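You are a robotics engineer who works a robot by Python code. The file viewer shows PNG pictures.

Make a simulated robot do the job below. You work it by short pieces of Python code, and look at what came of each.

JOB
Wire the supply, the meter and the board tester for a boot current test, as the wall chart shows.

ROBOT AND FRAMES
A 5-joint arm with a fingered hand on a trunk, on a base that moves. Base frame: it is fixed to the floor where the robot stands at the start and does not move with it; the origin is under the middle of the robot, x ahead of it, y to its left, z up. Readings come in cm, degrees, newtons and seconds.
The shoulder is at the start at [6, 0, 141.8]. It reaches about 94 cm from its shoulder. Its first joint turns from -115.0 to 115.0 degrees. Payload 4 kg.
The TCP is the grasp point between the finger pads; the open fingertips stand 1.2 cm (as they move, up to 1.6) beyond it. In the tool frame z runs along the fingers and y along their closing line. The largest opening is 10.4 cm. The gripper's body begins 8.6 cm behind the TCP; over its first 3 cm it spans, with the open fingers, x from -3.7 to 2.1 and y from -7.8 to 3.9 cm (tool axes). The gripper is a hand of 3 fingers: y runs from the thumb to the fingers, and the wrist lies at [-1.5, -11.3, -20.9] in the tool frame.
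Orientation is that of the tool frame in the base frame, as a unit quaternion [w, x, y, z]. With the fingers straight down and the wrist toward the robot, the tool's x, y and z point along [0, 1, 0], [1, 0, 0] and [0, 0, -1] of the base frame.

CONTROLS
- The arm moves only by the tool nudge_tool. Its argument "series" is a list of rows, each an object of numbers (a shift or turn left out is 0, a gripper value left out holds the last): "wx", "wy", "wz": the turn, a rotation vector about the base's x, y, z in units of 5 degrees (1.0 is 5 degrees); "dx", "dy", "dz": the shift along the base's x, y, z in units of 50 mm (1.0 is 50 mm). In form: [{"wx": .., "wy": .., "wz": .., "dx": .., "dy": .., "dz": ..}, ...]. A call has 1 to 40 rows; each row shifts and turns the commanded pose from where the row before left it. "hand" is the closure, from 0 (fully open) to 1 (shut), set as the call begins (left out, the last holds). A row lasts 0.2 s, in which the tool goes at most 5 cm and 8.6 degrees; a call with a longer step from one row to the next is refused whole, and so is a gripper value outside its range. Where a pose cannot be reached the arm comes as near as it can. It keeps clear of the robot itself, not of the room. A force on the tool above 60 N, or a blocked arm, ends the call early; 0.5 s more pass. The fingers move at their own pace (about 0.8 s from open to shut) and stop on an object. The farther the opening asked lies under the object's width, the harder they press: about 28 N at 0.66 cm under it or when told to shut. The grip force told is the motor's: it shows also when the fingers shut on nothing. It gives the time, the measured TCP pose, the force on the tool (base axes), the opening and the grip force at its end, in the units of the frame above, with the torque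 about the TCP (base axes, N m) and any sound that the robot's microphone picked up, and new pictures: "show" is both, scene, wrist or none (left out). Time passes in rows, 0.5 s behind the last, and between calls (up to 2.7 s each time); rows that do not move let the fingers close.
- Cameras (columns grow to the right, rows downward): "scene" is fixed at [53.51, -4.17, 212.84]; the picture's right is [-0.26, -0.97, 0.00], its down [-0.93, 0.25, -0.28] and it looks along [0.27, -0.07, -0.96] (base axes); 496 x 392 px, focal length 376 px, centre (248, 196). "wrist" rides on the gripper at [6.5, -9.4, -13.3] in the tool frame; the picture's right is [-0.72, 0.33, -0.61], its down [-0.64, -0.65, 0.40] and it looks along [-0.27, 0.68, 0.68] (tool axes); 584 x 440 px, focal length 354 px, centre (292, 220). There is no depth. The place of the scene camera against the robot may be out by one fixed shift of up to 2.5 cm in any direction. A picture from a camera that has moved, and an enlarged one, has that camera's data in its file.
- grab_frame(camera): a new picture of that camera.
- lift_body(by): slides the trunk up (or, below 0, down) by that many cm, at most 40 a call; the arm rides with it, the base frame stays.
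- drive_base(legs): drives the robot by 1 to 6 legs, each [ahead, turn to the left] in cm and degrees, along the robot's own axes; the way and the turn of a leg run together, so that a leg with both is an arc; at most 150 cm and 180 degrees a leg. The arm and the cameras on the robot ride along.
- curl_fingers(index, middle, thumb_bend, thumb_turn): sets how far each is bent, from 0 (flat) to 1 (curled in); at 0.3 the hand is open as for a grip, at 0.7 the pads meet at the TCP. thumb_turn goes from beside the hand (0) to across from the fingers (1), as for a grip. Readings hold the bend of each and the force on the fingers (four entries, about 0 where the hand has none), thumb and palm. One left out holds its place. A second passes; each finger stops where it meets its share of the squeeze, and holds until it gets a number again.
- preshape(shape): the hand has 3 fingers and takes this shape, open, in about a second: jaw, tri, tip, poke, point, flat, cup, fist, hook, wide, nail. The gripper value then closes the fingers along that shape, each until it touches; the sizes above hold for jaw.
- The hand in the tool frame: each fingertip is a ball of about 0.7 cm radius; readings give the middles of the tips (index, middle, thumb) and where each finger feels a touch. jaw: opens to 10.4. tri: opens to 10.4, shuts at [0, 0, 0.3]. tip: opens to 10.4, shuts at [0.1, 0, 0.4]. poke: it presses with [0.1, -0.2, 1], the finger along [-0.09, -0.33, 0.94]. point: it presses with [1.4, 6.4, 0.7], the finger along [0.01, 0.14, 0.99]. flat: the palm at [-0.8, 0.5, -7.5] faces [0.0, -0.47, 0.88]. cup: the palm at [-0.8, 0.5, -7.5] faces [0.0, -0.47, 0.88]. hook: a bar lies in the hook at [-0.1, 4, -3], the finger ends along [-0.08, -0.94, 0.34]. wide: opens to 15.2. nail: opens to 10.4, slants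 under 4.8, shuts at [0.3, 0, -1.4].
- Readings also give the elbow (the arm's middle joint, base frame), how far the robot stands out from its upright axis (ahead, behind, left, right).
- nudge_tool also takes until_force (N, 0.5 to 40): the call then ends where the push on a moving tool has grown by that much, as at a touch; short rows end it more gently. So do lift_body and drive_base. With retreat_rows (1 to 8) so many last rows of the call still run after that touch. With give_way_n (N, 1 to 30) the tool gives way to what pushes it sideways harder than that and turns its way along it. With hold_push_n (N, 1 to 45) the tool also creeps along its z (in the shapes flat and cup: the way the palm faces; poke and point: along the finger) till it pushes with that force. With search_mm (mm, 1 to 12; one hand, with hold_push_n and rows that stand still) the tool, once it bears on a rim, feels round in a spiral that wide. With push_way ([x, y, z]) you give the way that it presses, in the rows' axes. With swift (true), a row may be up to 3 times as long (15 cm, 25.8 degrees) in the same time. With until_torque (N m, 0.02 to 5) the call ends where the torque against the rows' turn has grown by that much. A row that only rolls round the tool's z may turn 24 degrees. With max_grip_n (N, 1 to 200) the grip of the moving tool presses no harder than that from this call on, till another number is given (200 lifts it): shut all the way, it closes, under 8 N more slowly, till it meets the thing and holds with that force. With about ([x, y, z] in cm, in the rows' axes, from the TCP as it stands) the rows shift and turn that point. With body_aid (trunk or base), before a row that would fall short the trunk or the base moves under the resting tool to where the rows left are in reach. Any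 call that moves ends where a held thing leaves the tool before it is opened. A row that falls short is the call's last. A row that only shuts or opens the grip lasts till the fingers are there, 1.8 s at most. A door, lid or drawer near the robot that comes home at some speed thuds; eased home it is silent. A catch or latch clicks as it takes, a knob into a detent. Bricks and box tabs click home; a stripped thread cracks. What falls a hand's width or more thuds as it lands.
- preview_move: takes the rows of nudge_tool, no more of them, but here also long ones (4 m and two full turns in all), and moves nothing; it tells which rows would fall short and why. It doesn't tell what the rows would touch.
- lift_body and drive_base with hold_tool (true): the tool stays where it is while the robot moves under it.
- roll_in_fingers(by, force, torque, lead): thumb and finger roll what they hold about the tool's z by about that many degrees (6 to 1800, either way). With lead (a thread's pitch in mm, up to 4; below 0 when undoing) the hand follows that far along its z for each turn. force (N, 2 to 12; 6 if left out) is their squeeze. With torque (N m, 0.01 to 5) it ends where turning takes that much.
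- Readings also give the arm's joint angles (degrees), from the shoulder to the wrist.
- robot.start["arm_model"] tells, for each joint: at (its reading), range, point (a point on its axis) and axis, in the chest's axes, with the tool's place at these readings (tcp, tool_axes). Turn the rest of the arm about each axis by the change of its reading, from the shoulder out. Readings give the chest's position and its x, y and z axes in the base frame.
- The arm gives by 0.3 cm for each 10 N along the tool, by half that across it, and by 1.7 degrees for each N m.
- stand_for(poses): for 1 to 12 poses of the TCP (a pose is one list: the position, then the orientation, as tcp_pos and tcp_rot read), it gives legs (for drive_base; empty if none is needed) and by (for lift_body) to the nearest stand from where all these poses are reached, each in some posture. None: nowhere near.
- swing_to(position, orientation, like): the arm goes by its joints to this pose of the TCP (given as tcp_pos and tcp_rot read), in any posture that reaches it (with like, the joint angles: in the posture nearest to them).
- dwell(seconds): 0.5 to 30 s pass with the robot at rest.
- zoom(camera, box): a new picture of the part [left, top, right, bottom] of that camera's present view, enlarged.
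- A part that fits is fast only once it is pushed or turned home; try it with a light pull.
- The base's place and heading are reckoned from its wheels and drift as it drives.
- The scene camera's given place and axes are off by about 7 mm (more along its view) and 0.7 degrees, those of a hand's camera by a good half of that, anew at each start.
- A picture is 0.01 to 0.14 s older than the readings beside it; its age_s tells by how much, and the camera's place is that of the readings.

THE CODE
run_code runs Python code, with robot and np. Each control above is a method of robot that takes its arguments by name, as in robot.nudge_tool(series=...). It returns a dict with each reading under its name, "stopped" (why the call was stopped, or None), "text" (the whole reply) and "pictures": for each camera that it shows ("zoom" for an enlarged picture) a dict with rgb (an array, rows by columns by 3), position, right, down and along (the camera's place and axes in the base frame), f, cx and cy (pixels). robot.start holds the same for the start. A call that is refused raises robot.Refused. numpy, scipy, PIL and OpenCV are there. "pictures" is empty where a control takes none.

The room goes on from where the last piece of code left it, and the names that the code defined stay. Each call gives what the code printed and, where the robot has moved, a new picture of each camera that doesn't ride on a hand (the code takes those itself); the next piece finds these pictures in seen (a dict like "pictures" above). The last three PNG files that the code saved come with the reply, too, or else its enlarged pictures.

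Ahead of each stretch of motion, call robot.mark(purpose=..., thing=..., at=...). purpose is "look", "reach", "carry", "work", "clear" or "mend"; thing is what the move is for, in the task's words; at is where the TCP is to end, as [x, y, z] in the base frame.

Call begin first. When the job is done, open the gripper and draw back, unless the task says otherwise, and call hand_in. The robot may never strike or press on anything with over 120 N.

Request:
begin()

```text
The code runs in /workdir/runs/start0.
time_s: 0.0
tcp_pos: [34.33, 2.69, 95.51]
tcp_rot: [0.156, 0.685, 0.686, 0.19]
wrist_force: [-1.0, 0.2, 0.7]
ft_torque: [0.01, -0.01, 0.01]
gripper_width: 10.36
grip_force: 0.1
shape: jaw
bend: [0.3, 0.3, 0.3, 0.97]
finger forces: [0.0, 0.0, 0.0, 0.0, 0.0, 0.1]
fingertips: [[0.57, 5.81, 0.31], [-1.11, 5.86, 0.44], [-0.02, -5.86, 0.19]]
joint angles: [-2.0, 96.5, 0.0, 133.4, 0.0, -115.2, 3.0]
elbow: [39.18, 1.27, 134.14]
trunk travel left (down, up): [-93.1, 5.9]
robot x, y, heading: [-0.32, -0.21, -0.1]
stands out: [46.5, 28.6, 32.6, 32.6]
chest position: [0.15, -0.06, 141.75]
chest axes: [[1.0, 0.0, 0.0], [0.0, 1.0, -0.0001], [0.0, 0.0001, 1.0]]
at 0 s; pictures: scene
```

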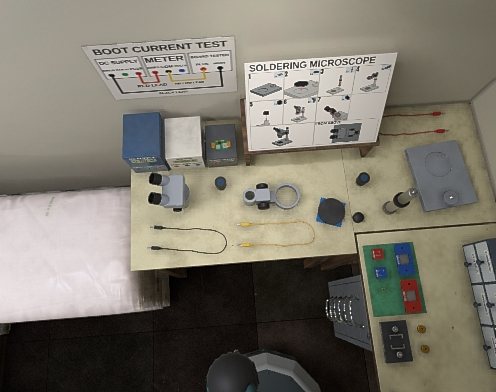

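```python
print(robot.start.keys())
for k,v in robot.start.items():
    if k not in('pictures','text'): print(k,v)
print({k:{kk:vv for kk,vv in v.items() if kk!='rgb'} for k,v in robot.start['pictures'].items()})
from PIL import Image
def save(p,name):
    Image.fromarray(p['rgb']).save(name)
r=robot.zoom(camera='scene',box=[75,25,245,110]);save(r['pictures']['zoom'],'a.png')
r=robot.zoom(camera='scene',box=[115,100,245,180]);save(r['pictures']['zoom'],'b.png')
r=robot.grab_frame(camera='wrist');save(r['pictures']['wrist'],'c.png')
print({kk:vv for kk,vv in r['pictures']['wrist'].items() if kk!='rgb'})
```

```text
dict_keys(['stopped', 'text', 'time_s', 'tcp_pos', 'tcp_rot', 'wrist_force', 'ft_torque', 'gripper_width', 'grip_force', 'shape', 'bend', 'finger forces', 'fingertips', 'joint angles', 'elbow', 'trunk travel left (down, up)', 'robot x, y, heading', 'stands out', 'chest position', 'chest axes', 'pictures', 'arm_model'])
stopped None
time_s 0.0
tcp_pos [34.33, 2.69, 95.51]
tcp_rot [0.156, 0.685, 0.686, 0.19]
wrist_force [-1.0, 0.2, 0.7]
ft_torque [0.01, -0.01, 0.01]
gripper_width 10.36
grip_force 0.1
shape jaw
bend [0.3, 0.3, 0.3, 0.97]
finger forces [0.0, 0.0, 0.0, 0.0, 0.0, 0.1]
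fingertips [[0.57, 5.81, 0.31], [-1.11, 5.86, 0.44], [-0.02, -5.86, 0.19]]
joint angles [-2.0, 96.5, 0.0, 133.4, 0.0, -115.2, 3.0]
elbow [39.18, 1.27, 134.14]
trunk travel left (down, up) [-93.1, 5.9]
robot x, y, heading [-0.32, -0.21, -0.1]
stands out [46.5, 28.6, 32.6, 32.6]
chest position [0.15, -0.06, 141.75]
chest axes [[1.0, 0.0, 0.0], [0.0, 1.0, -0.0001], [0.0, 0.0001, 1.0]]
arm_model {'at': [-2.0, 96.53, 0.0, 133.39, 0.0, -115.17, 2.95], 'range': [[-112.0, 112.0], [-18.0, 155.0], [0.0, 0.0], [2.0, 147.0], [0.0, 0.0], [-115.0, 115.0], [-172.0, 172.0]], 'point': [[6.0, -0.01, -9.99], [6.0, -0.01, 0.01], [16.11, 0.34, -1.15], [39.27, 1.15, -7.57], [32.99, 0.93, -17.73], [14.55, 0.29, -33.26], [20.91, 0.51, -36.19]], 'axis': [[0.0, 0.0001, -1.0], [-0.0348, 0.9994, 0.0001], [0.0, 0.0, 0.0], [-0.0348, 0.9994, 0.0001], [0.0, 0.0, 0.0], [-0.0348, 0.9994, 0.0001], [0.9076, 0.0317, -0.4187]], 'slides': [False, False, False, False, False, False, False], 'tcp': [34.42, 2.67, -46.24], 'tool_axes': [[-0.0133, 0.9988, 0.0468], [0.8814, -0.0105, 0.4723], [0.4722, 0.0475, -0.8802]]}
{'scene': {'position': array([ 53.51,  -4.17, 212.84]), 'right': array([-0.2572, -0.9664,  0.    ]), 'down': array([-0.928 ,  0.247 , -0.2791]), 'along': array([ 0.2697, -0.0718, -0.9603]), 'f': 376.5, 'cx': 248.0, 'cy': 196.0, 'age_s': 0.047}, 'wrist': {'position': array([ 19.82,   8.59, 103.1 ]), 'right': array([ 0.0075, -0.751 ,  0.6603]), 'down': array([-0.376 , -0.614 , -0.6941]), 'along': array([ 0.9266, -0.2431, -0.2869]), 'f': 353.8, 'cx': 292.0, 'cy': 220.0, 'age_s': 0.036}}
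{'position': array([ 19.82,   8.59, 103.1 ]), 'right': array([ 0.0075, -0.751 ,  0.6603]), 'down': array([-0.376 , -0.614 , -0.6941]), 'along': array([ 0.9266, -0.2431, -0.2869]), 'f': 353.8, 'cx': 292.0, 'cy': 220.0, 'age_s': 0.036}
at 0 s; pictures: a.png, b.png, c.png
```

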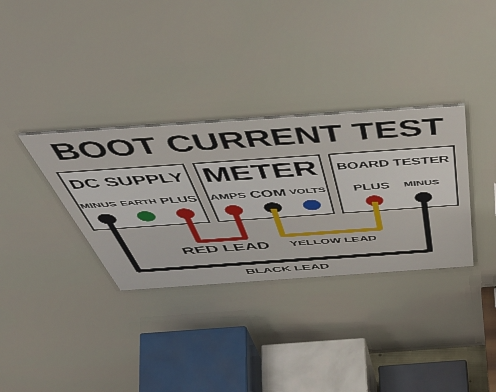

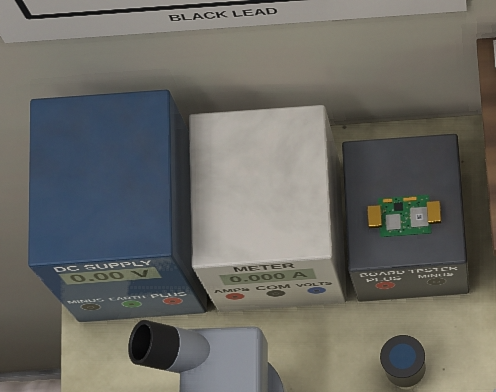

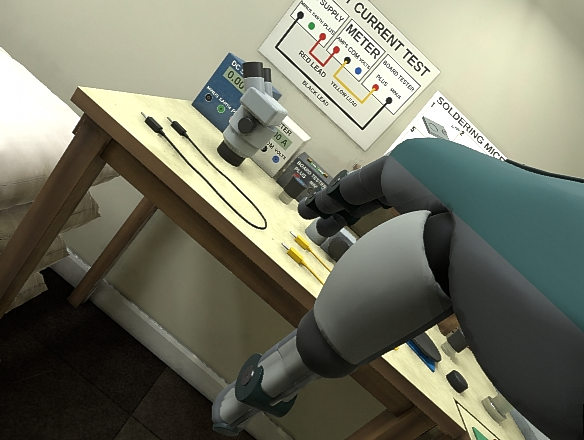

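```python
r=robot.zoom(camera='scene',box=[130,160,250,270]);save(r['pictures']['zoom'],'a.png')
r=robot.zoom(camera='scene',box=[220,160,360,270]);save(r['pictures']['zoom'],'b.png')
r=robot.zoom(camera='scene',box=[360,90,496,220]);save(r['pictures']['zoom'],'c.png')
```

```text
at 0 s; pictures: a.png, b.png, c.png
```

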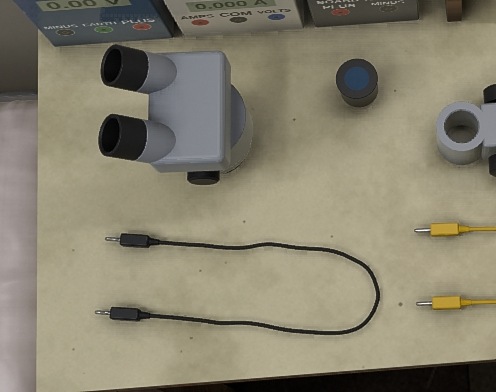

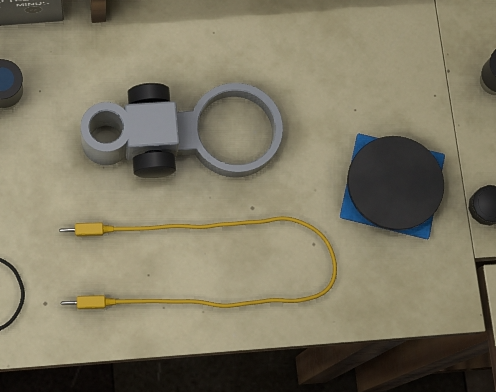

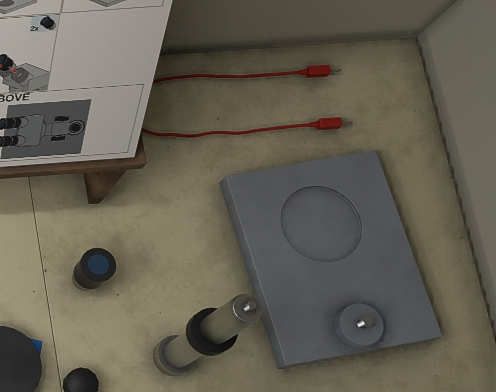

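```python
r=robot.zoom(camera='wrist',box=[170,40,350,210]);save(r['pictures']['zoom'],'a.png')
r=robot.zoom(camera='wrist',box=[120,95,220,170]);save(r['pictures']['zoom'],'b.png')
r=robot.grab_frame(camera='scene');Image.fromarray(r['pictures']['scene']['rgb']).resize((1488,1176),Image.LANCZOS).save('c.png')
```

```text
at 0 s; pictures: a.png, b.png, c.png
```

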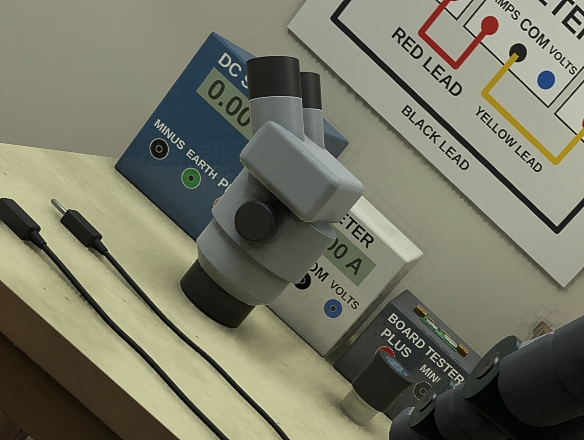

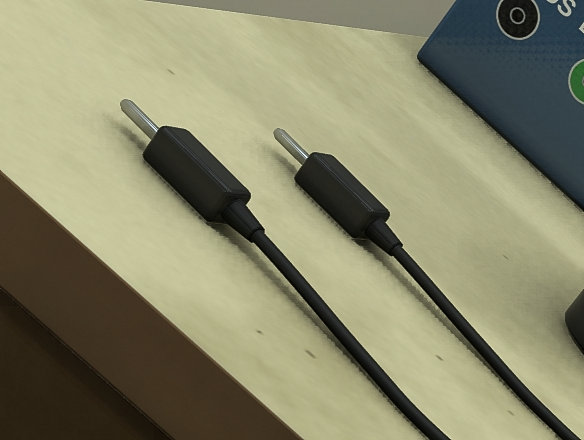

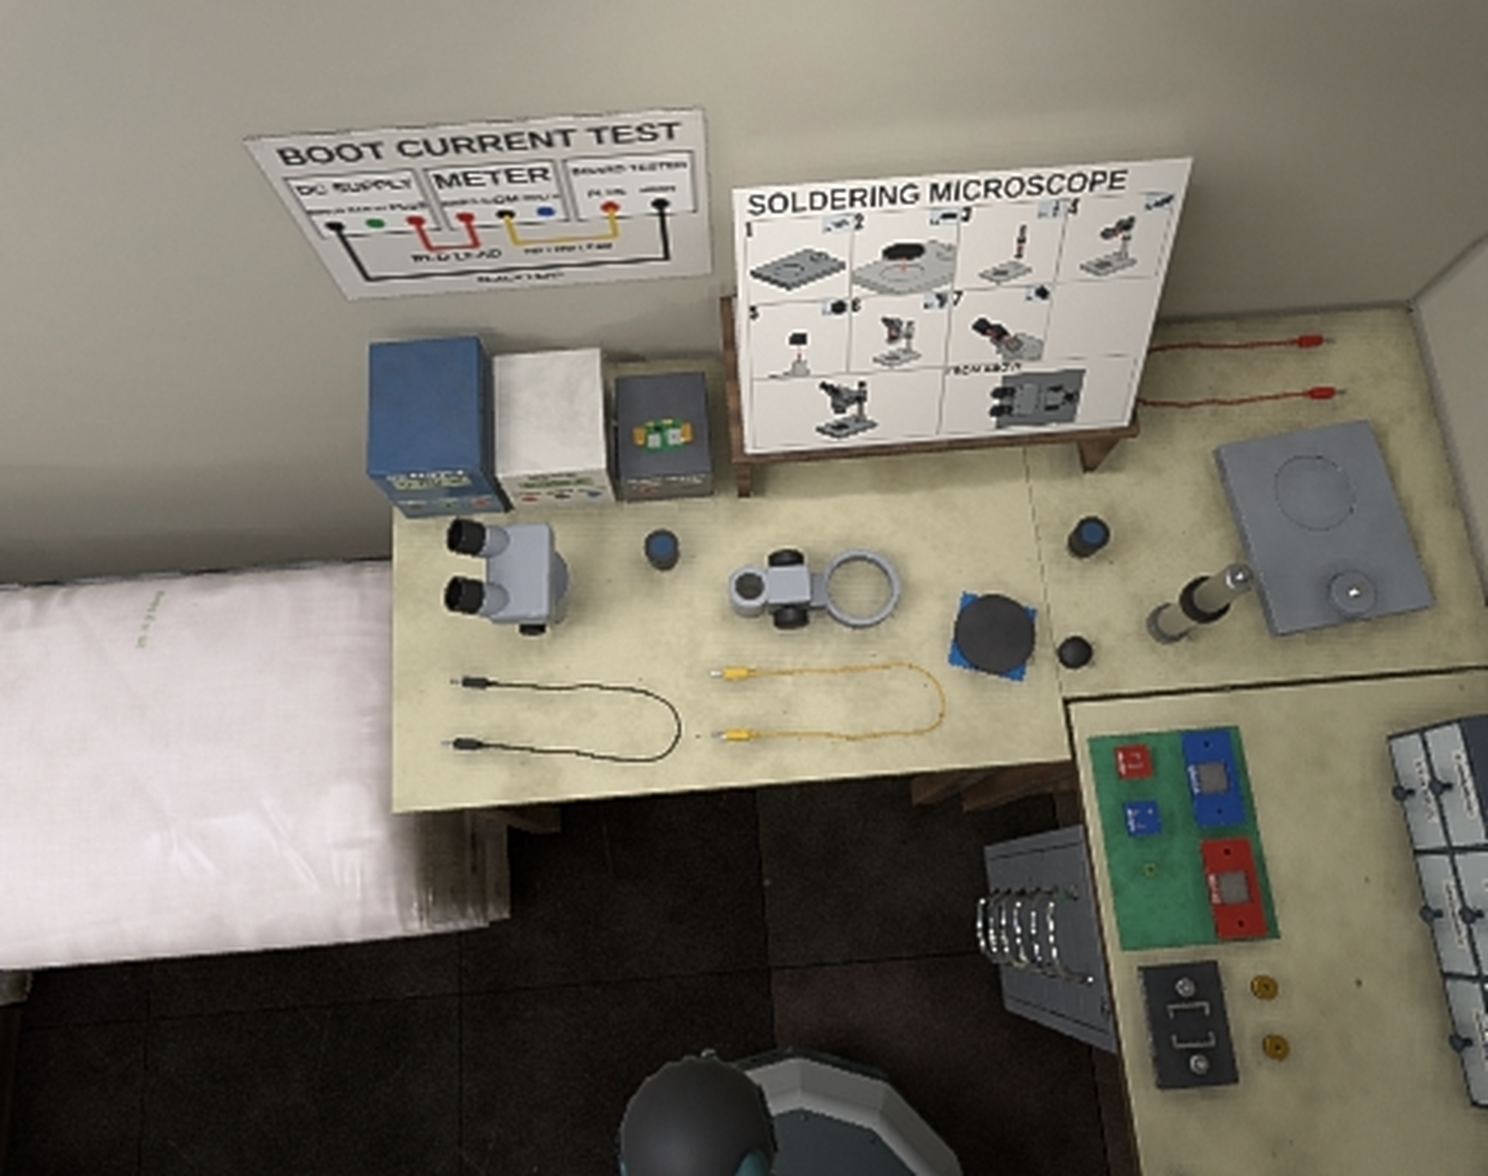

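```python
from scipy.spatial.transform import Rotation as R
np.set_printoptions(precision=2,suppress=True,linewidth=160)
def ray(p,u,v):
    d=p['along']+p['right']*(u-p['cx'])/p['f']+p['down']*(v-p['cy'])/p['f']
    return np.array(p['position']),d/np.linalg.norm(d)
def onz(p,u,v,z):
    o,d=ray(p,u,v);return o+d*(z-o[2])/d[2]
def tri(*rs):
    A=np.zeros((3,3));b=np.zeros(3)
    for o,d in rs:
        M=np.eye(3)-np.outer(d,d);A+=M;b+=M@o
    x=np.linalg.solve(A,b)
    return x,[round(float(np.linalg.norm(np.cross(x-o,d))),2) for o,d in rs]
def proj(p,X):
    d=np.array(X)-p['position'];z=d@p['along']
    return np.array([p['cx']+p['f']*(d@p['right'])/z,p['cy']+p['f']*(d@p['down'])/z])
S0=robot.grab_frame(camera='scene')['pictures']['scene']
W0=robot.grab_frame(camera='wrist')['pictures']['wrist']
Zs=robot.zoom(camera='scene',box=[130,160,250,270])['pictures']['zoom']
Zi=robot.zoom(camera='scene',box=[115,100,245,180])['pictures']['zoom']
Zw=robot.zoom(camera='wrist',box=[120,95,220,170])['pictures']['zoom']
Zw2=robot.zoom(camera='wrist',box=[170,40,350,210])['pictures']['zoom']
for z in (Zs,Zi,Zw,Zw2): print({kk:vv for kk,vv in z.items() if kk!='rgb'})
print('tip near',tri(ray(Zs,95,313),ray(Zw,123,102)))
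print('tip far',tri(ray(Zs,105,239),ray(Zw,276,131)))
print('corner',tri(ray(S0,131,270),ray(W0,77,87)))
print('minus',tri(ray(Zi,91,307),ray(Zw2,159,149)))
print('earth',tri(ray(Zi,132,303),ray(Zw2,191,178)))
print('volts',tri(ray(Zi,317,291),ray(Zw2,333,309)))
print('eyepiece near',tri(ray(Zs,112,136),ray(Zw2,273,58)))
print('eyepiece far',tri(ray(Zs,115,67),ray(Zw2,306,74)))
```

```text
{'position': array([ 53.51,  -4.17, 212.84]), 'right': array([-0.26, -0.97,  0.  ]), 'down': array([-0.93,  0.25, -0.28]), 'along': array([ 0.27, -0.07, -0.96]), 'f': 1341.7, 'cx': 454.7, 'cy': 128.3, 'age_s': 0.047}
{'position': array([ 53.51,  -4.17, 212.84]), 'right': array([-0.26, -0.97,  0.  ]), 'down': array([-0.93,  0.25, -0.28]), 'along': array([ 0.27, -0.07, -0.96]), 'f': 1436.5, 'cx': 507.4, 'cy': 409.7, 'age_s': 0.047}
{'position': array([ 19.82,   8.59, 103.1 ]), 'right': array([ 0.01, -0.75,  0.66]), 'down': array([-0.38, -0.61, -0.69]), 'along': array([ 0.93, -0.24, -0.29]), 'f': 2066.4, 'cx': 1004.5, 'cy': 731.0, 'age_s': 0.036}
{'position': array([ 19.82,   8.59, 103.1 ]), 'right': array([ 0.01, -0.75,  0.66]), 'down': array([-0.38, -0.61, -0.69]), 'along': array([ 0.93, -0.24, -0.29]), 'f': 915.8, 'cx': 374.8, 'cy': 465.9, 'age_s': 0.036}
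tip near (array([81.18, 24.51, 82.01]), [0.3, 0.3])
tip far (array([88.13, 22.15, 82.1 ]), [0.33, 0.33])
corner (array([75.27, 31.81, 80.83]), [0.06, 0.06])
minus (array([108.88,  21.24,  86.06]), [0.3, 0.3])
earth (array([108.27,  17.43,  86.08]), [0.31, 0.31])
volts (array([104.86,   0.19,  86.15]), [0.49, 0.49])
eyepiece near (array([92.33, 16.36, 99.74]), [0.22, 0.22])
eyepiece far (array([ 98.31,  14.55, 100.31]), [0.47, 0.47])
at 0 s; pictures: 014_zoom.png, 015_zoom.png, 016_zoom.png
```

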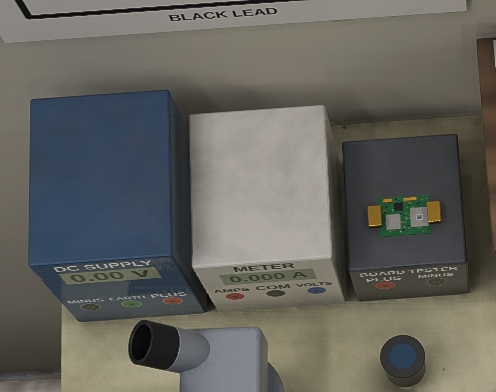

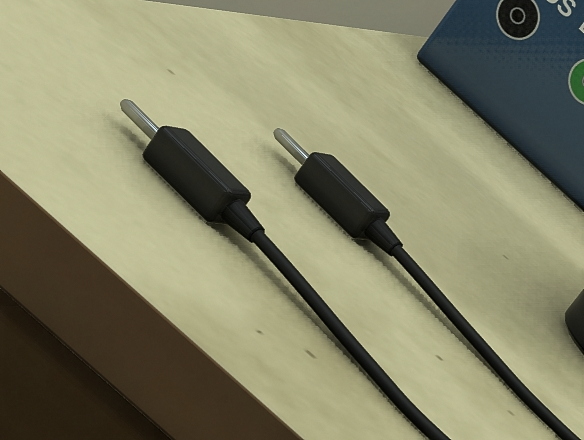

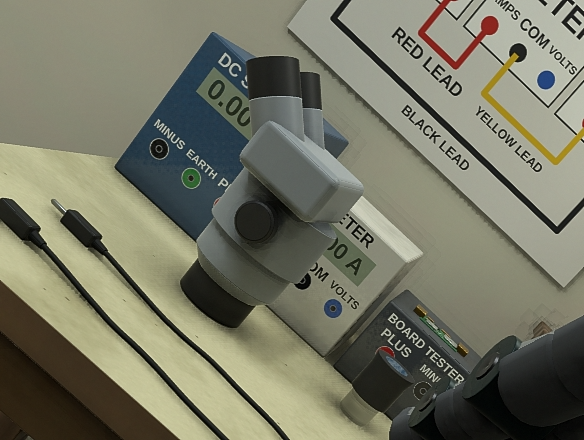

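```python
import cv2
ZT=81.0
def ortho(pics,z,xr,yr,s=10,yaw=0,org=(0,0),grid=5):
    # image up = +x', left = +y'
    xs=np.arange(xr[1],xr[0],-1/s);ys=np.arange(yr[1],yr[0],-1/s)
    X,Y=np.meshgrid(xs,ys,indexing='ij')
    c,sn=np.cos(np.radians(yaw)),np.sin(np.radians(yaw))
    P=np.stack([org[0]+c*X-sn*Y,org[1]+sn*X+c*Y,np.full_like(X,z)],-1)
    out=np.zeros(X.shape+(3,),np.uint8)
    for p in pics:
        d=P-p['position'];zz=d@p['along']
        u=(p['cx']+p['f']*(d@p['right'])/zz).astype(np.float32);v=(p['cy']+p['f']*(d@p['down'])/zz).astype(np.float32)
        h,w=p['rgb'].shape[:2]
        m=(u>=0)&(u<w-1)&(v>=0)&(v<h-1)&(zz>0)
        im=cv2.remap(np.ascontiguousarray(p['rgb']),u-0.5,v-0.5,cv2.INTER_CUBIC)
        out[m]=im[m]
    if grid:
        ov=out.copy()
        for x in np.arange(np.ceil(xr[0]/grid)*grid,xr[1],grid):
            r=int(round((xr[1]-x)*s));cv2.line(ov,(0,r),(out.shape[1],r),(0,255,255),1);cv2.putText(out,'%g'%x,(2,r-2),0,0.4,(255,0,0),1);cv2.putText(ov,'%g'%x,(2,r-2),0,0.4,(255,0,0),1)
        for y in np.arange(np.ceil(yr[0]/grid)*grid,yr[1],grid):
            cc=int(round((yr[1]-y)*s));cv2.line(ov,(cc,0),(cc,out.shape[0]),(0,255,255),1);cv2.putText(out,'%g'%y,(cc+2,12),0,0.4,(255,0,0),1);cv2.putText(ov,'%g'%y,(cc+2,12),0,0.4,(255,0,0),1)
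        out=cv2.addWeighted(out,0.75,ov,0.25,0)
    return out
for n,uv in dict(FL=(131,270),FR=(356,253),BL=(131,171),redA=(444,114),redB=(448,131),corner=(470,101),sideFL=(357,234),sideF2=(380,392)).items(): print(n,onz(S0,*uv,ZT))
a=onz(S0,131,270,ZT);b=onz(S0,356,253,ZT);print(np.degrees(np.arctan2(*(a-b)[1::-1]))-90)
tiles=[S0]
for x0 in range(100,496,99):
    for y0 in range(80,392,78):
        tiles.append(robot.zoom(camera='scene',box=[x0-2,y0-2,min(496,x0+101),min(392,y0+80)])['pictures']['zoom'])
Image.fromarray(ortho(tiles,ZT,(0,135),(-110,45),s=9,grid=10)).save('a.png')
```

```text
FL [75.23 31.81 81.  ]
FR [ 60.8  -45.15  81.  ]
BL [111.08  25.52  81.  ]
redA [103.04 -96.32  81.  ]
redB [ 95.9  -94.91  81.  ]
corner [ 105.69 -108.46   81.  ]
sideFL [ 67.06 -47.74  81.  ]
sideF2 [ 17.31 -37.8   81.  ]
-10.61912194418288
at 0 s; pictures: a.png
```

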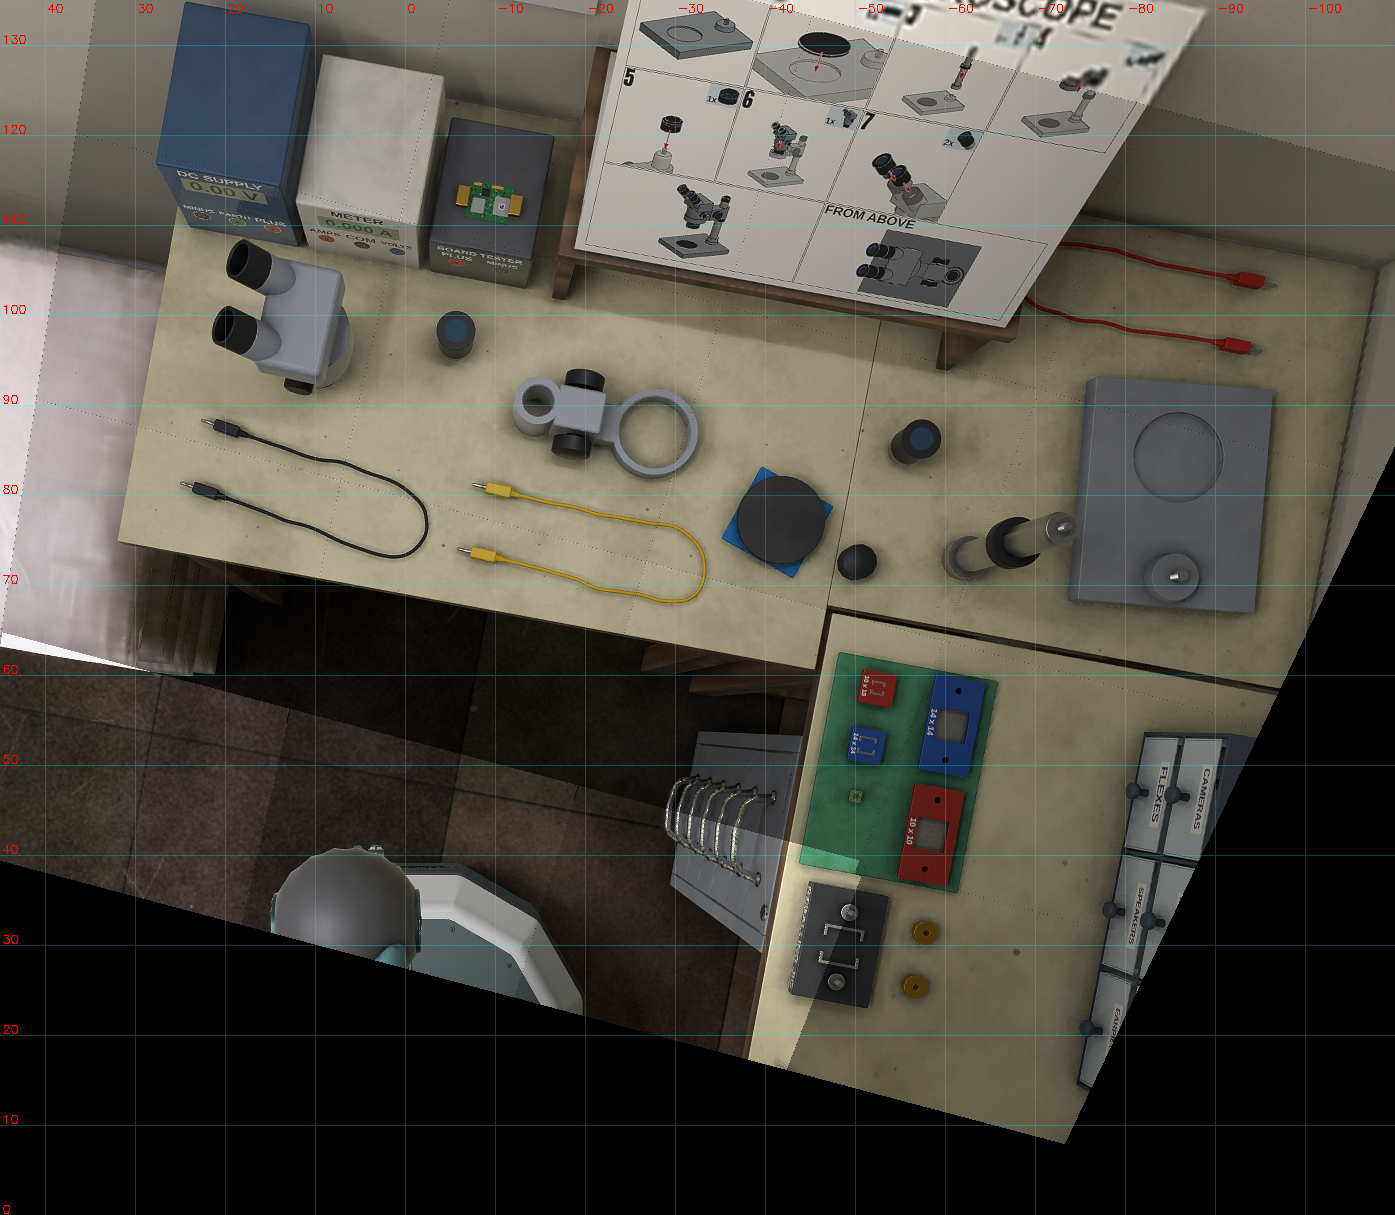

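```python
YAW=-10.6
Rb=R.from_euler('z',YAW,degrees=True).as_matrix()
def B2W(p): return Rb@np.array(p,float)
def W2B(p): return Rb.T@np.array(p,float)
def zm(cam,box): return robot.zoom(camera=cam,box=box)['pictures']['zoom']
def up(p,name,k=2):
    im=Image.fromarray(p['rgb']);im.resize((im.width*k,im.height*k),Image.LANCZOS).save(name)
Zh=zm('scene',[130,150,213,216]);up(Zh,'a.png')
Zl=zm('scene',[280,235,400,392]);up(Zl,'b.png')
Zu=zm('wrist',[0,120,340,440]);Zu['rgb']=(255*(Zu['rgb']/255.)**0.5).astype(np.uint8);up(Zu,'c.png')
```

```text
at 0 s; pictures: a.png, b.png, c.png
```

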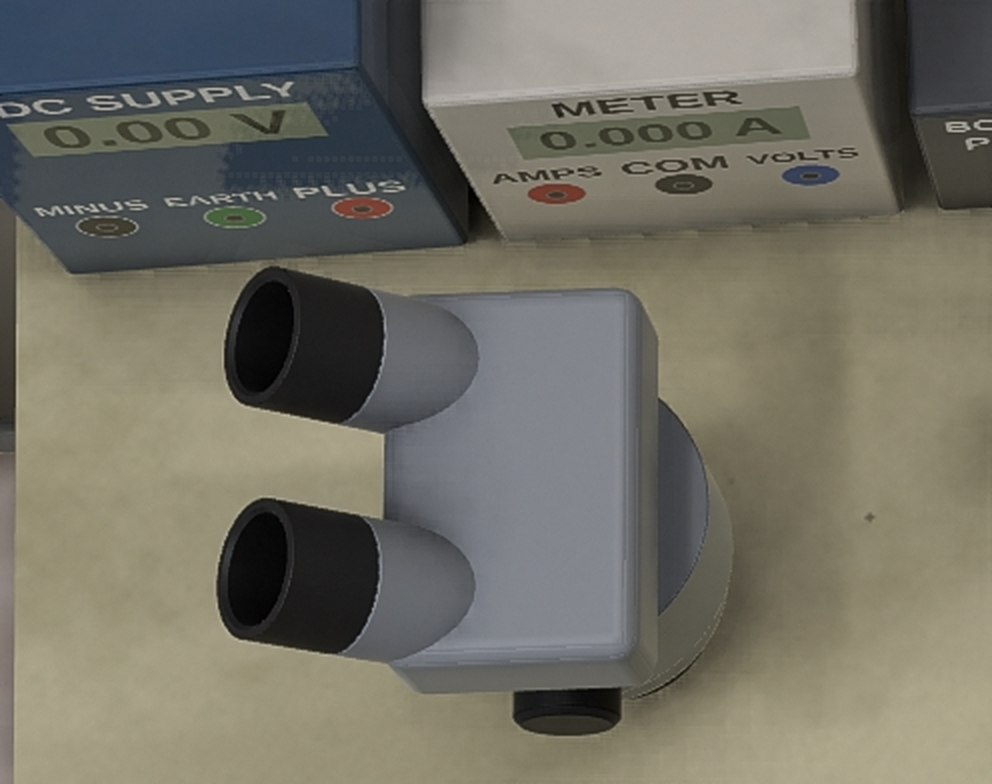

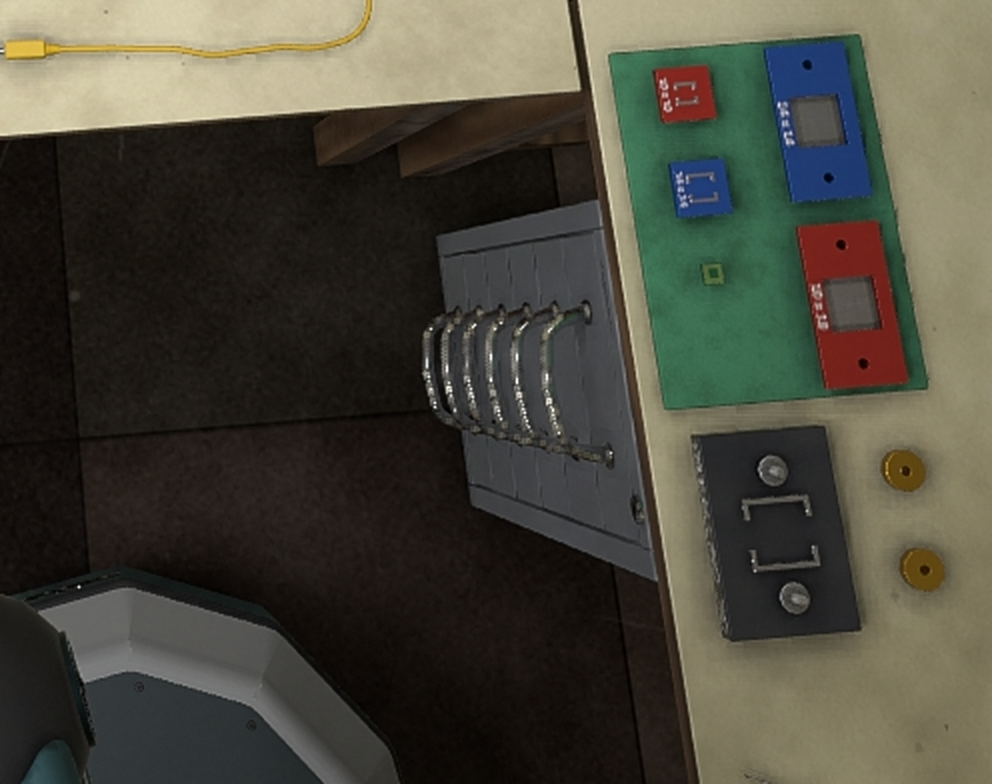

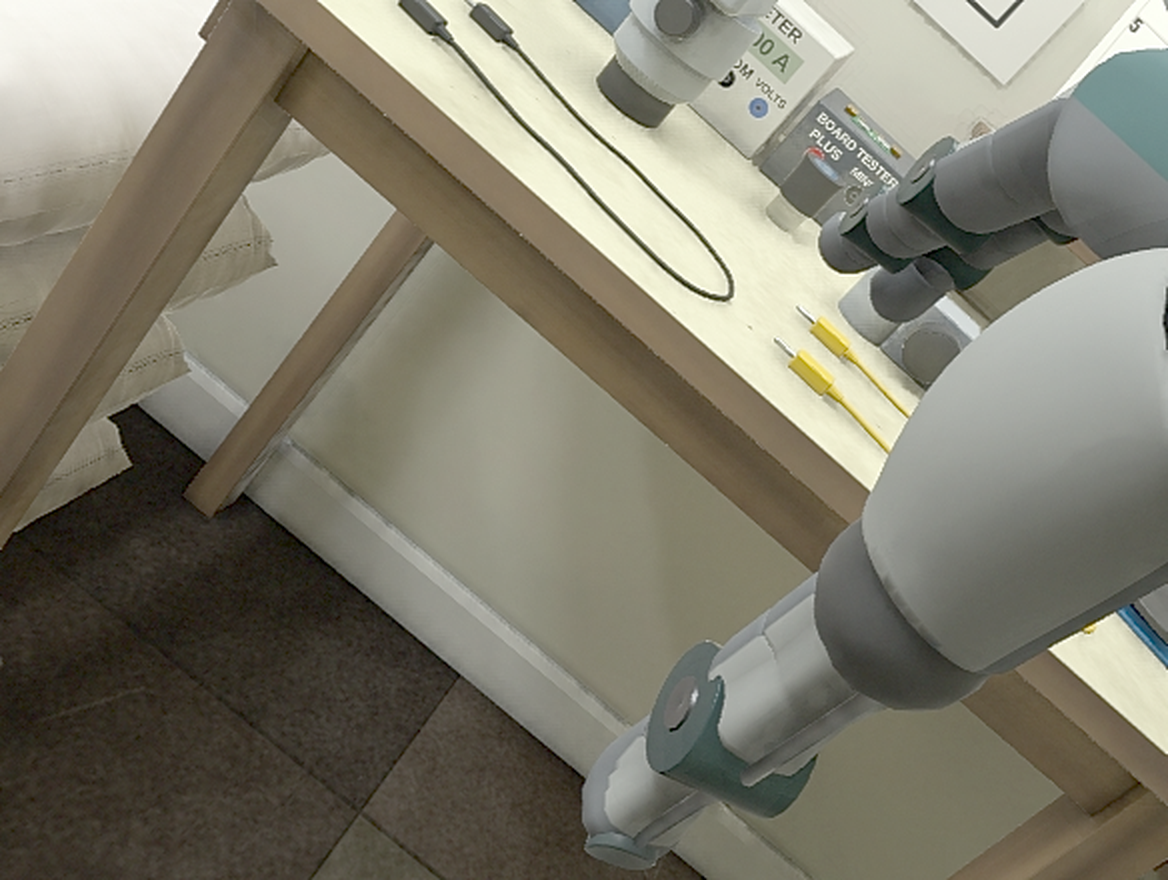

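```python
def f(p,u,v,z,k=2): return W2B(onz(p,u/k,v/k,z))
print('leg1',f(Zl,319,165,0),f(Zl,315,125,0),f(Zl,350,163,0))
print('leg2',f(Zl,404,176,0),f(Zl,399,145,0))
print('cab',f(Zl,437,236,0),f(Zl,472,505,0))
for z in (8,15): print('handle low',z,f(Zl,425,335,z),f(Zl,432,410,z))
for z in (55,65): print('handle top',z,f(Zl,543,345,z),f(Zl,555,430,z))
for z in (0,10,20,30):
    print('base',z,[onz(Zl,u/2,v/2,z)[:2] for u,v in [(125,567),(268,605),(392,745),(0,592)]])
print('left leg',f(Zu,185,495,0),f(Zu,212,517,0))
print('left front leg',f(S0,186,277,0,1))
# microscope head
Zw3=zm('wrist',[210,50,310,175]);up(Zw3,'a.png')
Zr=zm('scene',[370,95,453,161]);up(Zr,'b.png')
Zp=zm('scene',[200,130,283,196]);up(Zp,'c.png')
```

```text
leg1 [ 70.95 -27.21   0.  ] [ 75.39 -27.28   0.  ] [ 70.91 -30.69   0.  ]
leg2 [ 69.04 -36.52   0.  ] [ 72.48 -36.41   0.  ]
cab [ 62.28 -39.31   0.  ] [ 34.26 -39.27   0.  ]
handle low 8 [ 51.97 -35.     8.  ] [ 44.48 -34.73   8.  ]
handle low 15 [ 52.02 -33.61  15.  ] [ 44.78 -33.35  15.  ]
handle top 55 [ 50.81 -35.05  55.  ] [ 44.28 -35.02  55.  ]
handle top 65 [ 50.97 -32.46  65.  ] [ 44.85 -32.44  65.  ]
base 0 [array([30.03, -7.57]), array([ 22.59, -21.07]), array([  6.52, -29.52]), array([31.05,  5.79])]
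base 10 [array([31.13, -7.41]), array([ 24.04, -20.27]), array([  8.73, -28.33]), array([32.1 ,  5.32])]
base 20 [array([32.23, -7.25]), array([ 25.5 , -19.48]), array([ 10.93, -27.14]), array([33.16,  4.85])]
base 30 [array([33.34, -7.09]), array([ 26.95, -18.69]), array([ 13.14, -25.95]), array([34.21,  4.38])]
left leg [114.05  41.64   0.  ] [114.14  37.45   0.  ]
left front leg [71.02 38.86  0.  ]
at 0 s; pictures: a.png, b.png, c.png
```

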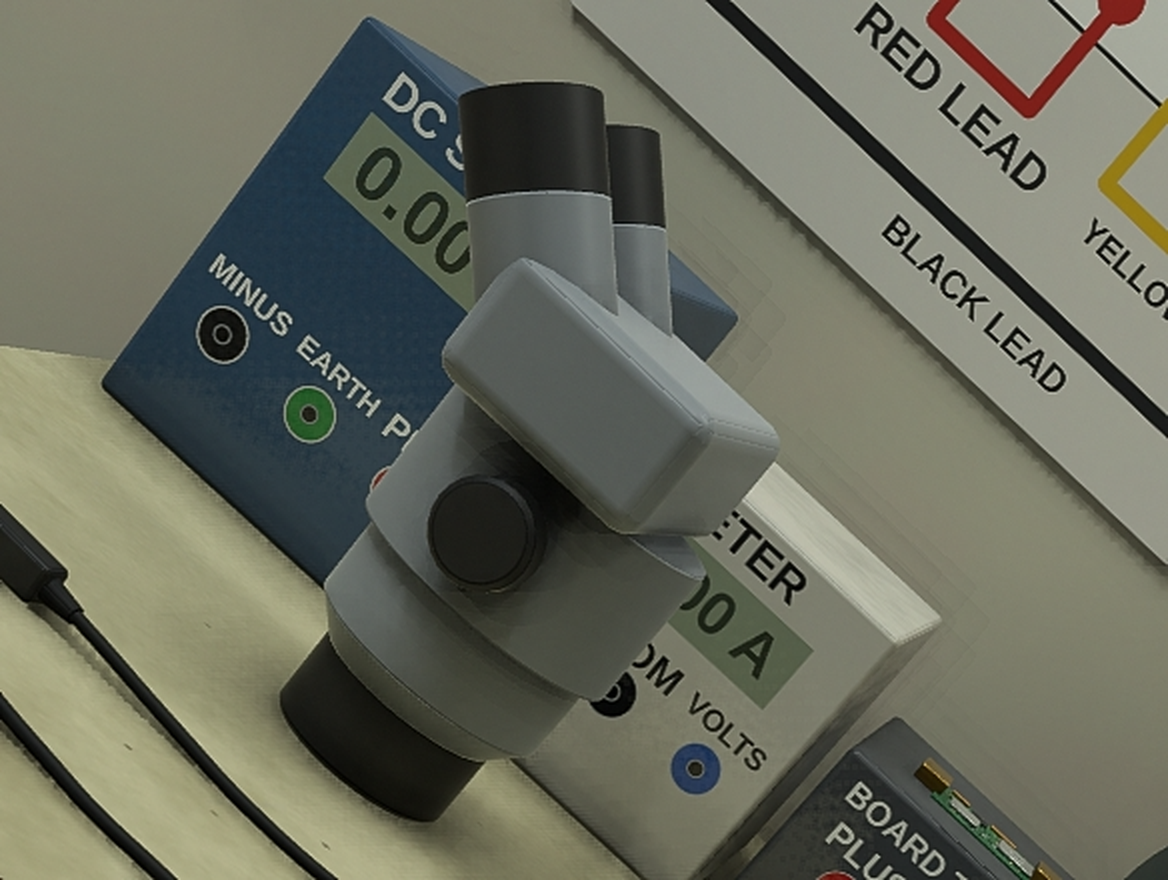

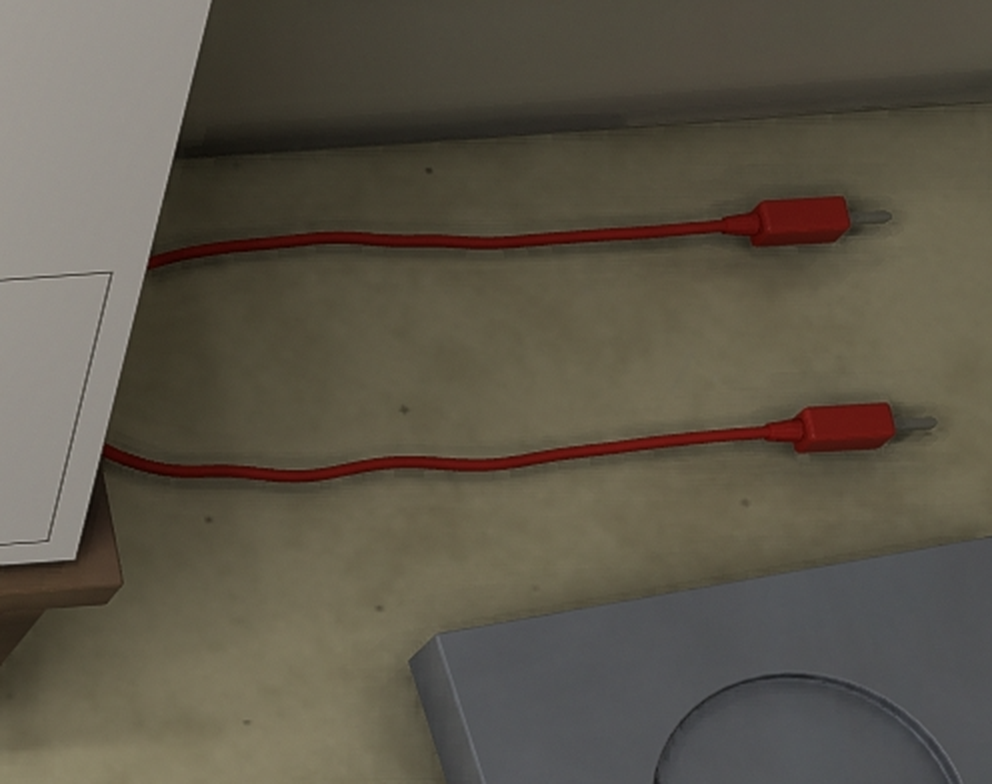

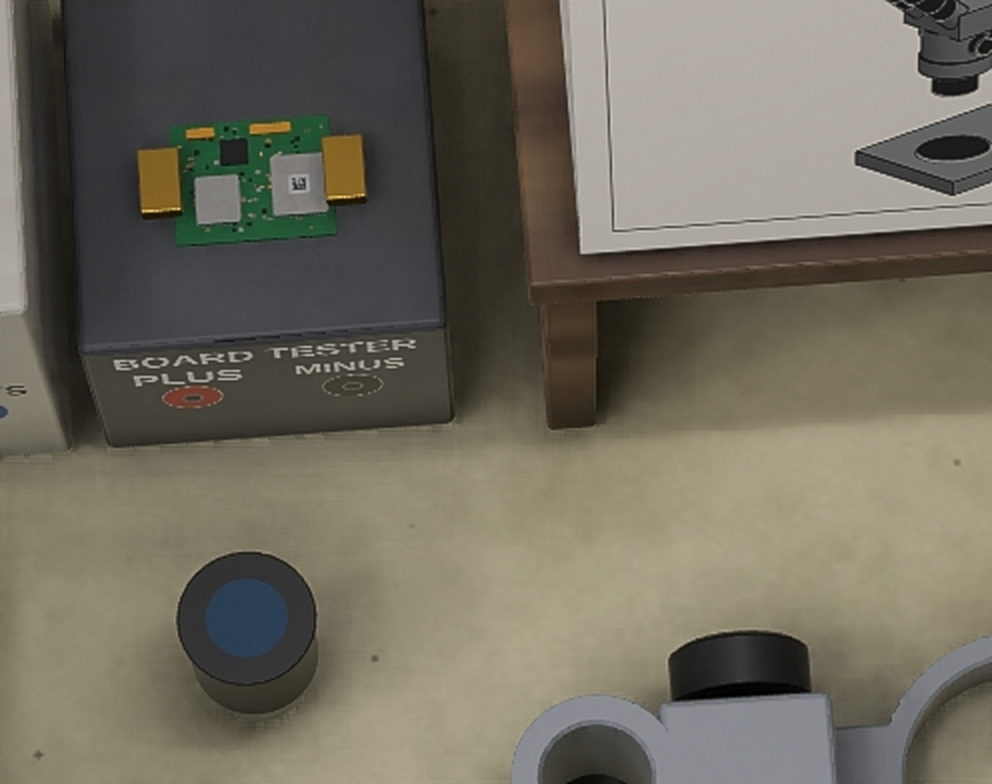

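```python
def t2(p1,uv1,p2,uv2,k=2):
    x,e=tri(ray(p1,uv1[0]/k,uv1[1]/k),ray(p2,uv2[0]/k,uv2[1]/k));return W2B(x),e
print('box top near-right',t2(Zh,(632,652),Zw3,(710,425)))
print('box top far-right',t2(Zh,(634,295),Zw3,(776,440)))
print('box top near-left',t2(Zh,(388,660),Zw3,(527,262)))
print('box bottom near-right',t2(Zh,(655,682),Zw3,(628,530)))
print('box bottom near-left',t2(Zh,(420,692),Zw3,(445,362)))
print('knob',t2(Zh,(567,718),Zw3,(482,535)))
print('minus',t2(Zh,(107,227),Zw3,(222,334)))
print('earth',t2(Zh,(234,218),Zw3,(309,414)))
print('volts',t2(Zh,(810,176),Zw3,(695,768)))
print('supply BL',t2(Zh,(72,273),Zw3,(104,386)))
print('meter TR',t2(Zh,(857,75),Zw3,(895,642)))
print('obj',f(Zw3,281,705,81),f(Zw3,435,820,81))
for n,uv in dict(PLUS=(362,208),AMPS=(556,193),COM=(683,185)).items(): print(n,f(Zh,*uv,86.1))
for n,uv in dict(TP=(192,397),TM=(351,386)).items(): print(n,f(Zp,*uv,86.1), f(Zp,*uv,85))
print('tester base',f(Zp,108,446,81),f(Zp,453,421,81),'stand leg',f(Zp,548,428,81),f(Zp,595,426,81))
print('eyepiece',f(Zp,256,660,81),f(Zp,247,618,86),f(Zp,247,618,87))
for n,uv in dict(Atip=(890,216),Afront=(847,219),Aback=(757,223),Arel=(722,226),Btip=(936,422),Bfront=(891,425),Bback=(802,430),Brel=(766,433),wall=(600,130)).items(): print(n,f(Zr,*uv,81.7))
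print('poster leg R',f(S0,1087/3,470/3,81,1),'corner',f(S0,1410/3,303/3,81,1))
for z in (88,90,92,94): print(z,'shelf',f(Zp,530,287,z),f(Zr,122,585,z))
for z in (110,115,120,125): print(z,'poster top',f(S0,733/3,188/3,z,1),f(S0,1192/3,157/3,z,1))
print('post base',f(S0,1166/3,625/3,81,1),[ (z,f(S0,1240/3,575/3,z,1)) for z in (95,100,105)])
Image.fromarray(ortho(tiles,ZT,(55,130),(-95,50),s=10,grid=10,yaw=YAW)).save('a.png')
```

```text
box top near-right (array([85.69, 23.69, 96.68]), [0.45, 0.45])
box top far-right (array([95.81, 23.45, 96.73]), [0.35, 0.35])
box top near-left (array([86.06, 30.21, 96.5 ]), [0.51, 0.51])
box bottom near-right (array([85.77, 23.62, 93.16]), [0.46, 0.46])
box bottom near-left (array([86.02, 30.17, 93.07]), [0.41, 0.41])
knob (array([85.67, 26.54, 90.38]), [0.48, 0.48])
minus (array([103.1 ,  40.93,  86.08]), [0.3, 0.3])
earth (array([103.1 ,  37.06,  86.09]), [0.35, 0.35])
volts (array([103.06,  19.53,  86.18]), [0.49, 0.49])
supply BL (array([103.3 ,  43.16,  81.91]), [0.32, 0.32])
meter TR (array([102.97,  17.23,  93.98]), [0.46, 0.46])
obj [92.26 28.9  81.  ] [94.36 23.41 81.  ]
PLUS [103.06  33.56  86.1 ]
AMPS [103.1   27.71  86.1 ]
COM [103.07  23.88  86.1 ]
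TP [103.13  13.57  86.1 ] [103.56  13.64  85.  ]
TM [103.12   8.75  86.1 ] [103.55   8.77  85.  ]
tester base [103.69  16.6   81.  ] [103.71   5.74  81.  ] stand leg [103.25   2.78  81.  ] [103.21   1.3   81.  ]
eyepiece [96.29 12.36 81.  ] [96.  12.3 86. ] [95.67 12.25 87.  ]
Atip [118.98 -75.63  81.7 ]
Afront [118.98 -74.2   81.7 ]
Aback [119.05 -71.24  81.7 ]
Arel [119.03 -70.08  81.7 ]
Btip [111.6  -75.48  81.7 ]
Bfront [111.6  -74.01  81.7 ]
Bback [111.64 -71.12  81.7 ]
Brel [111.63 -69.94  81.7 ]
wall [122.79 -66.83  81.7 ]
poster leg R [103.71 -41.17  81.  ] corner [123.84 -87.17  81.  ]
88 shelf [105.15   3.15  88.  ] [105.31 -45.79  88.  ]
90 shelf [104.32   3.19  90.  ] [104.48 -44.96  90.  ]
92 shelf [103.49   3.23  92.  ] [103.65 -44.14  92.  ]
94 shelf [102.66   3.27  94.  ] [102.82 -43.31  94.  ]
110 poster top [127.16   1.35 110.  ] [127.31 -47.74 110.  ]
115 poster top [123.57   1.57 115.  ] [123.72 -45.14 115.  ]
120 poster top [119.98   1.78 120.  ] [120.12 -42.54 120.  ]
125 poster top [116.4    1.99 125.  ] [116.53 -39.93 125.  ]
post base [ 83.13 -47.45  81.  ] [(95, array([ 84.93, -50.86,  95.  ])), (100, array([ 83.59, -48.45, 100.  ])), (105, array([ 82.25, -46.05, 105.  ]))]
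at 0 s; pictures: a.png
```

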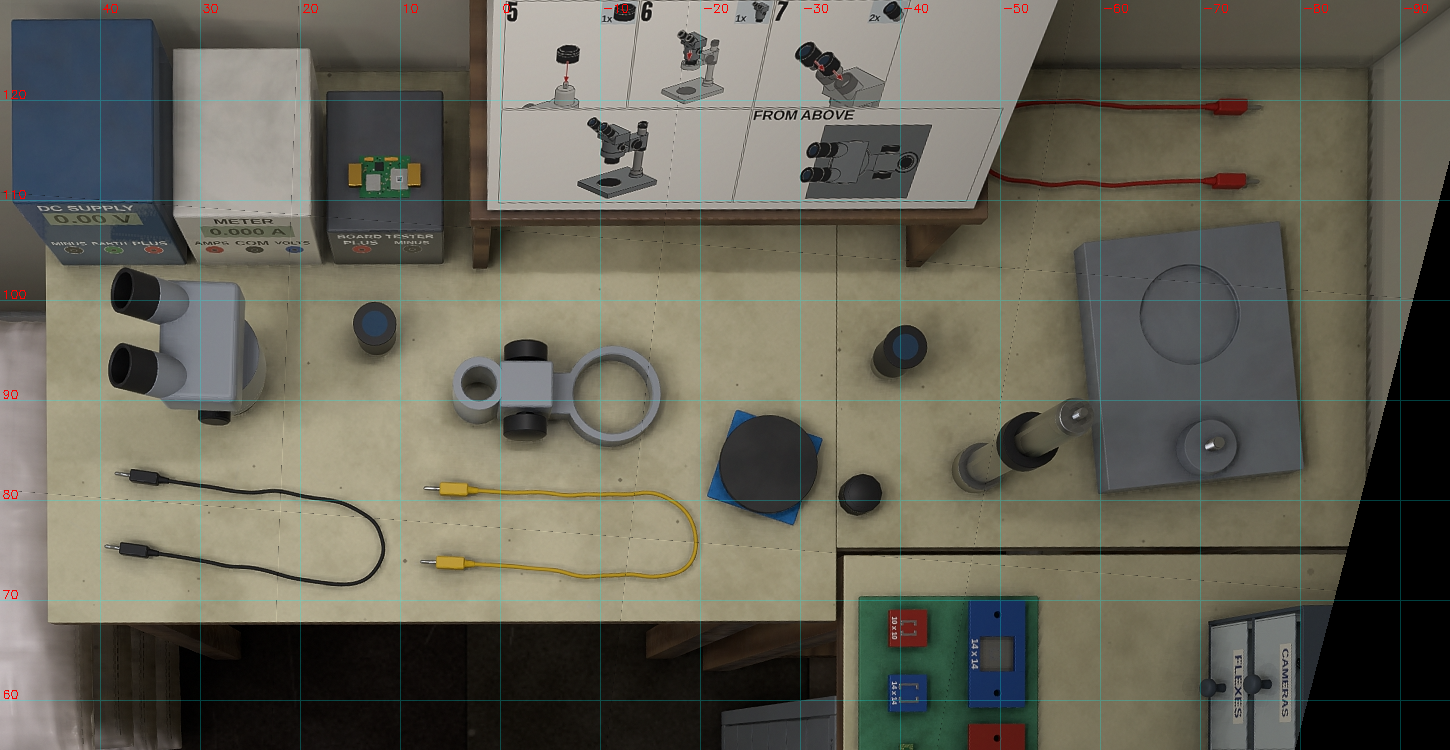

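```python
from scipy.optimize import least_squares
AM=robot.start['arm_model'];JI=[0,1,3,5,6]
Q0=np.array(AM['at'])[JI];PT=np.array(AM['point'])[JI];AX=np.array(AM['axis'])[JI];AX/=np.linalg.norm(AX,axis=1)[:,None]
RG=np.array(AM['range'])[JI]
T0=np.array(AM['tcp']);R0=R.from_matrix(np.array(AM['tool_axes']).T).as_matrix()
def fk(q):
    Rm=np.eye(3);t=np.zeros(3);pts=[]
    for i in range(5):
        pts.append(Rm@PT[i]+t)
        Ri=R.from_rotvec(AX[i]*np.radians(q[i]-Q0[i])).as_matrix()
        t=t+Rm@(PT[i]-Ri@PT[i]);Rm=Rm@Ri
    return Rm@T0+t,Rm@R0,pts
def quat(M):
    x,y,z,w=R.from_matrix(M).as_quat();return [w,x,y,z]
def mat(q): return R.from_quat([q[1],q[2],q[3],q[0]]).as_matrix()
print(R0.T@(PT[3]-T0),R0.T@AX[4],R0.T@(PT[4]-T0))
print(np.linalg.norm(PT[2]-PT[1]),np.linalg.norm(PT[3]-PT[2]))
for e in (2,10,20,30):
    p,M,pts=fk([0,90,e,0,0]);print(e,np.linalg.norm(pts[3]-pts[1]),pts[2],pts[3],p)
def toolR(az,alpha,tau=0):
    # bench frame; closing line y at azimuth az, z leaning by alpha toward +x0 (x0 = y rotated +90deg), tau: finger side lower
    n=np.array([np.cos(np.radians(az)),np.sin(np.radians(az)),0]);x0=np.array([-n[1],n[0],0]);z0=np.array([0,0,-1.])
    M=np.stack([x0,n,z0],1)
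    return M@R.from_euler('x',tau,degrees=True).as_matrix()@R.from_euler('y',alpha,degrees=True).as_matrix()
print(toolR(0,10,0),toolR(0,0,10))
for az,al in [(0,-50),(-10,-35),(-20,-25),(-45,0)]:
    M=toolR(az,al)
    r=robot.stand_for(poses=[list(B2W([111.6,-72.6,82.5]))+quat(Rb@M)]);print(az,al,r['text'])
```

```text
[ -1.51 -11.36 -20.92] [0.  0.6 0.8] [ -1.51  -7.14 -15.33]
34.14227438235479 35.66222230876814
2 69.52271222196491 [39.94 -0.01 -3.74] [75.51 -0.02 -1.24] [98.92  1.49 -5.59]
10 69.79041515661098 [39.94 -0.01 -3.74] [75.51 -0.02 -6.22] [ 98.09   1.49 -13.78]
20 69.64713407452454 [39.94 -0.01 -3.74] [ 74.54  -0.02 -12.36] [ 95.46   1.49 -23.72]
30 68.97405033190063 [39.94 -0.01 -3.74] [ 72.52  -0.02 -18.24] [ 91.14   1.49 -33.06]
[[ 0.    1.    0.  ]
 [ 0.98  0.    0.17]
 [ 0.17  0.   -0.98]] [[ 0.    0.98 -0.17]
 [ 1.    0.    0.  ]
 [ 0.   -0.17 -0.98]]
0 -50 legs: None
by: None
-10 -35 legs: None
by: None
-20 -25 legs: None
by: None
-45 0 legs: None
by: None
at 0 s; pictures: scene
```

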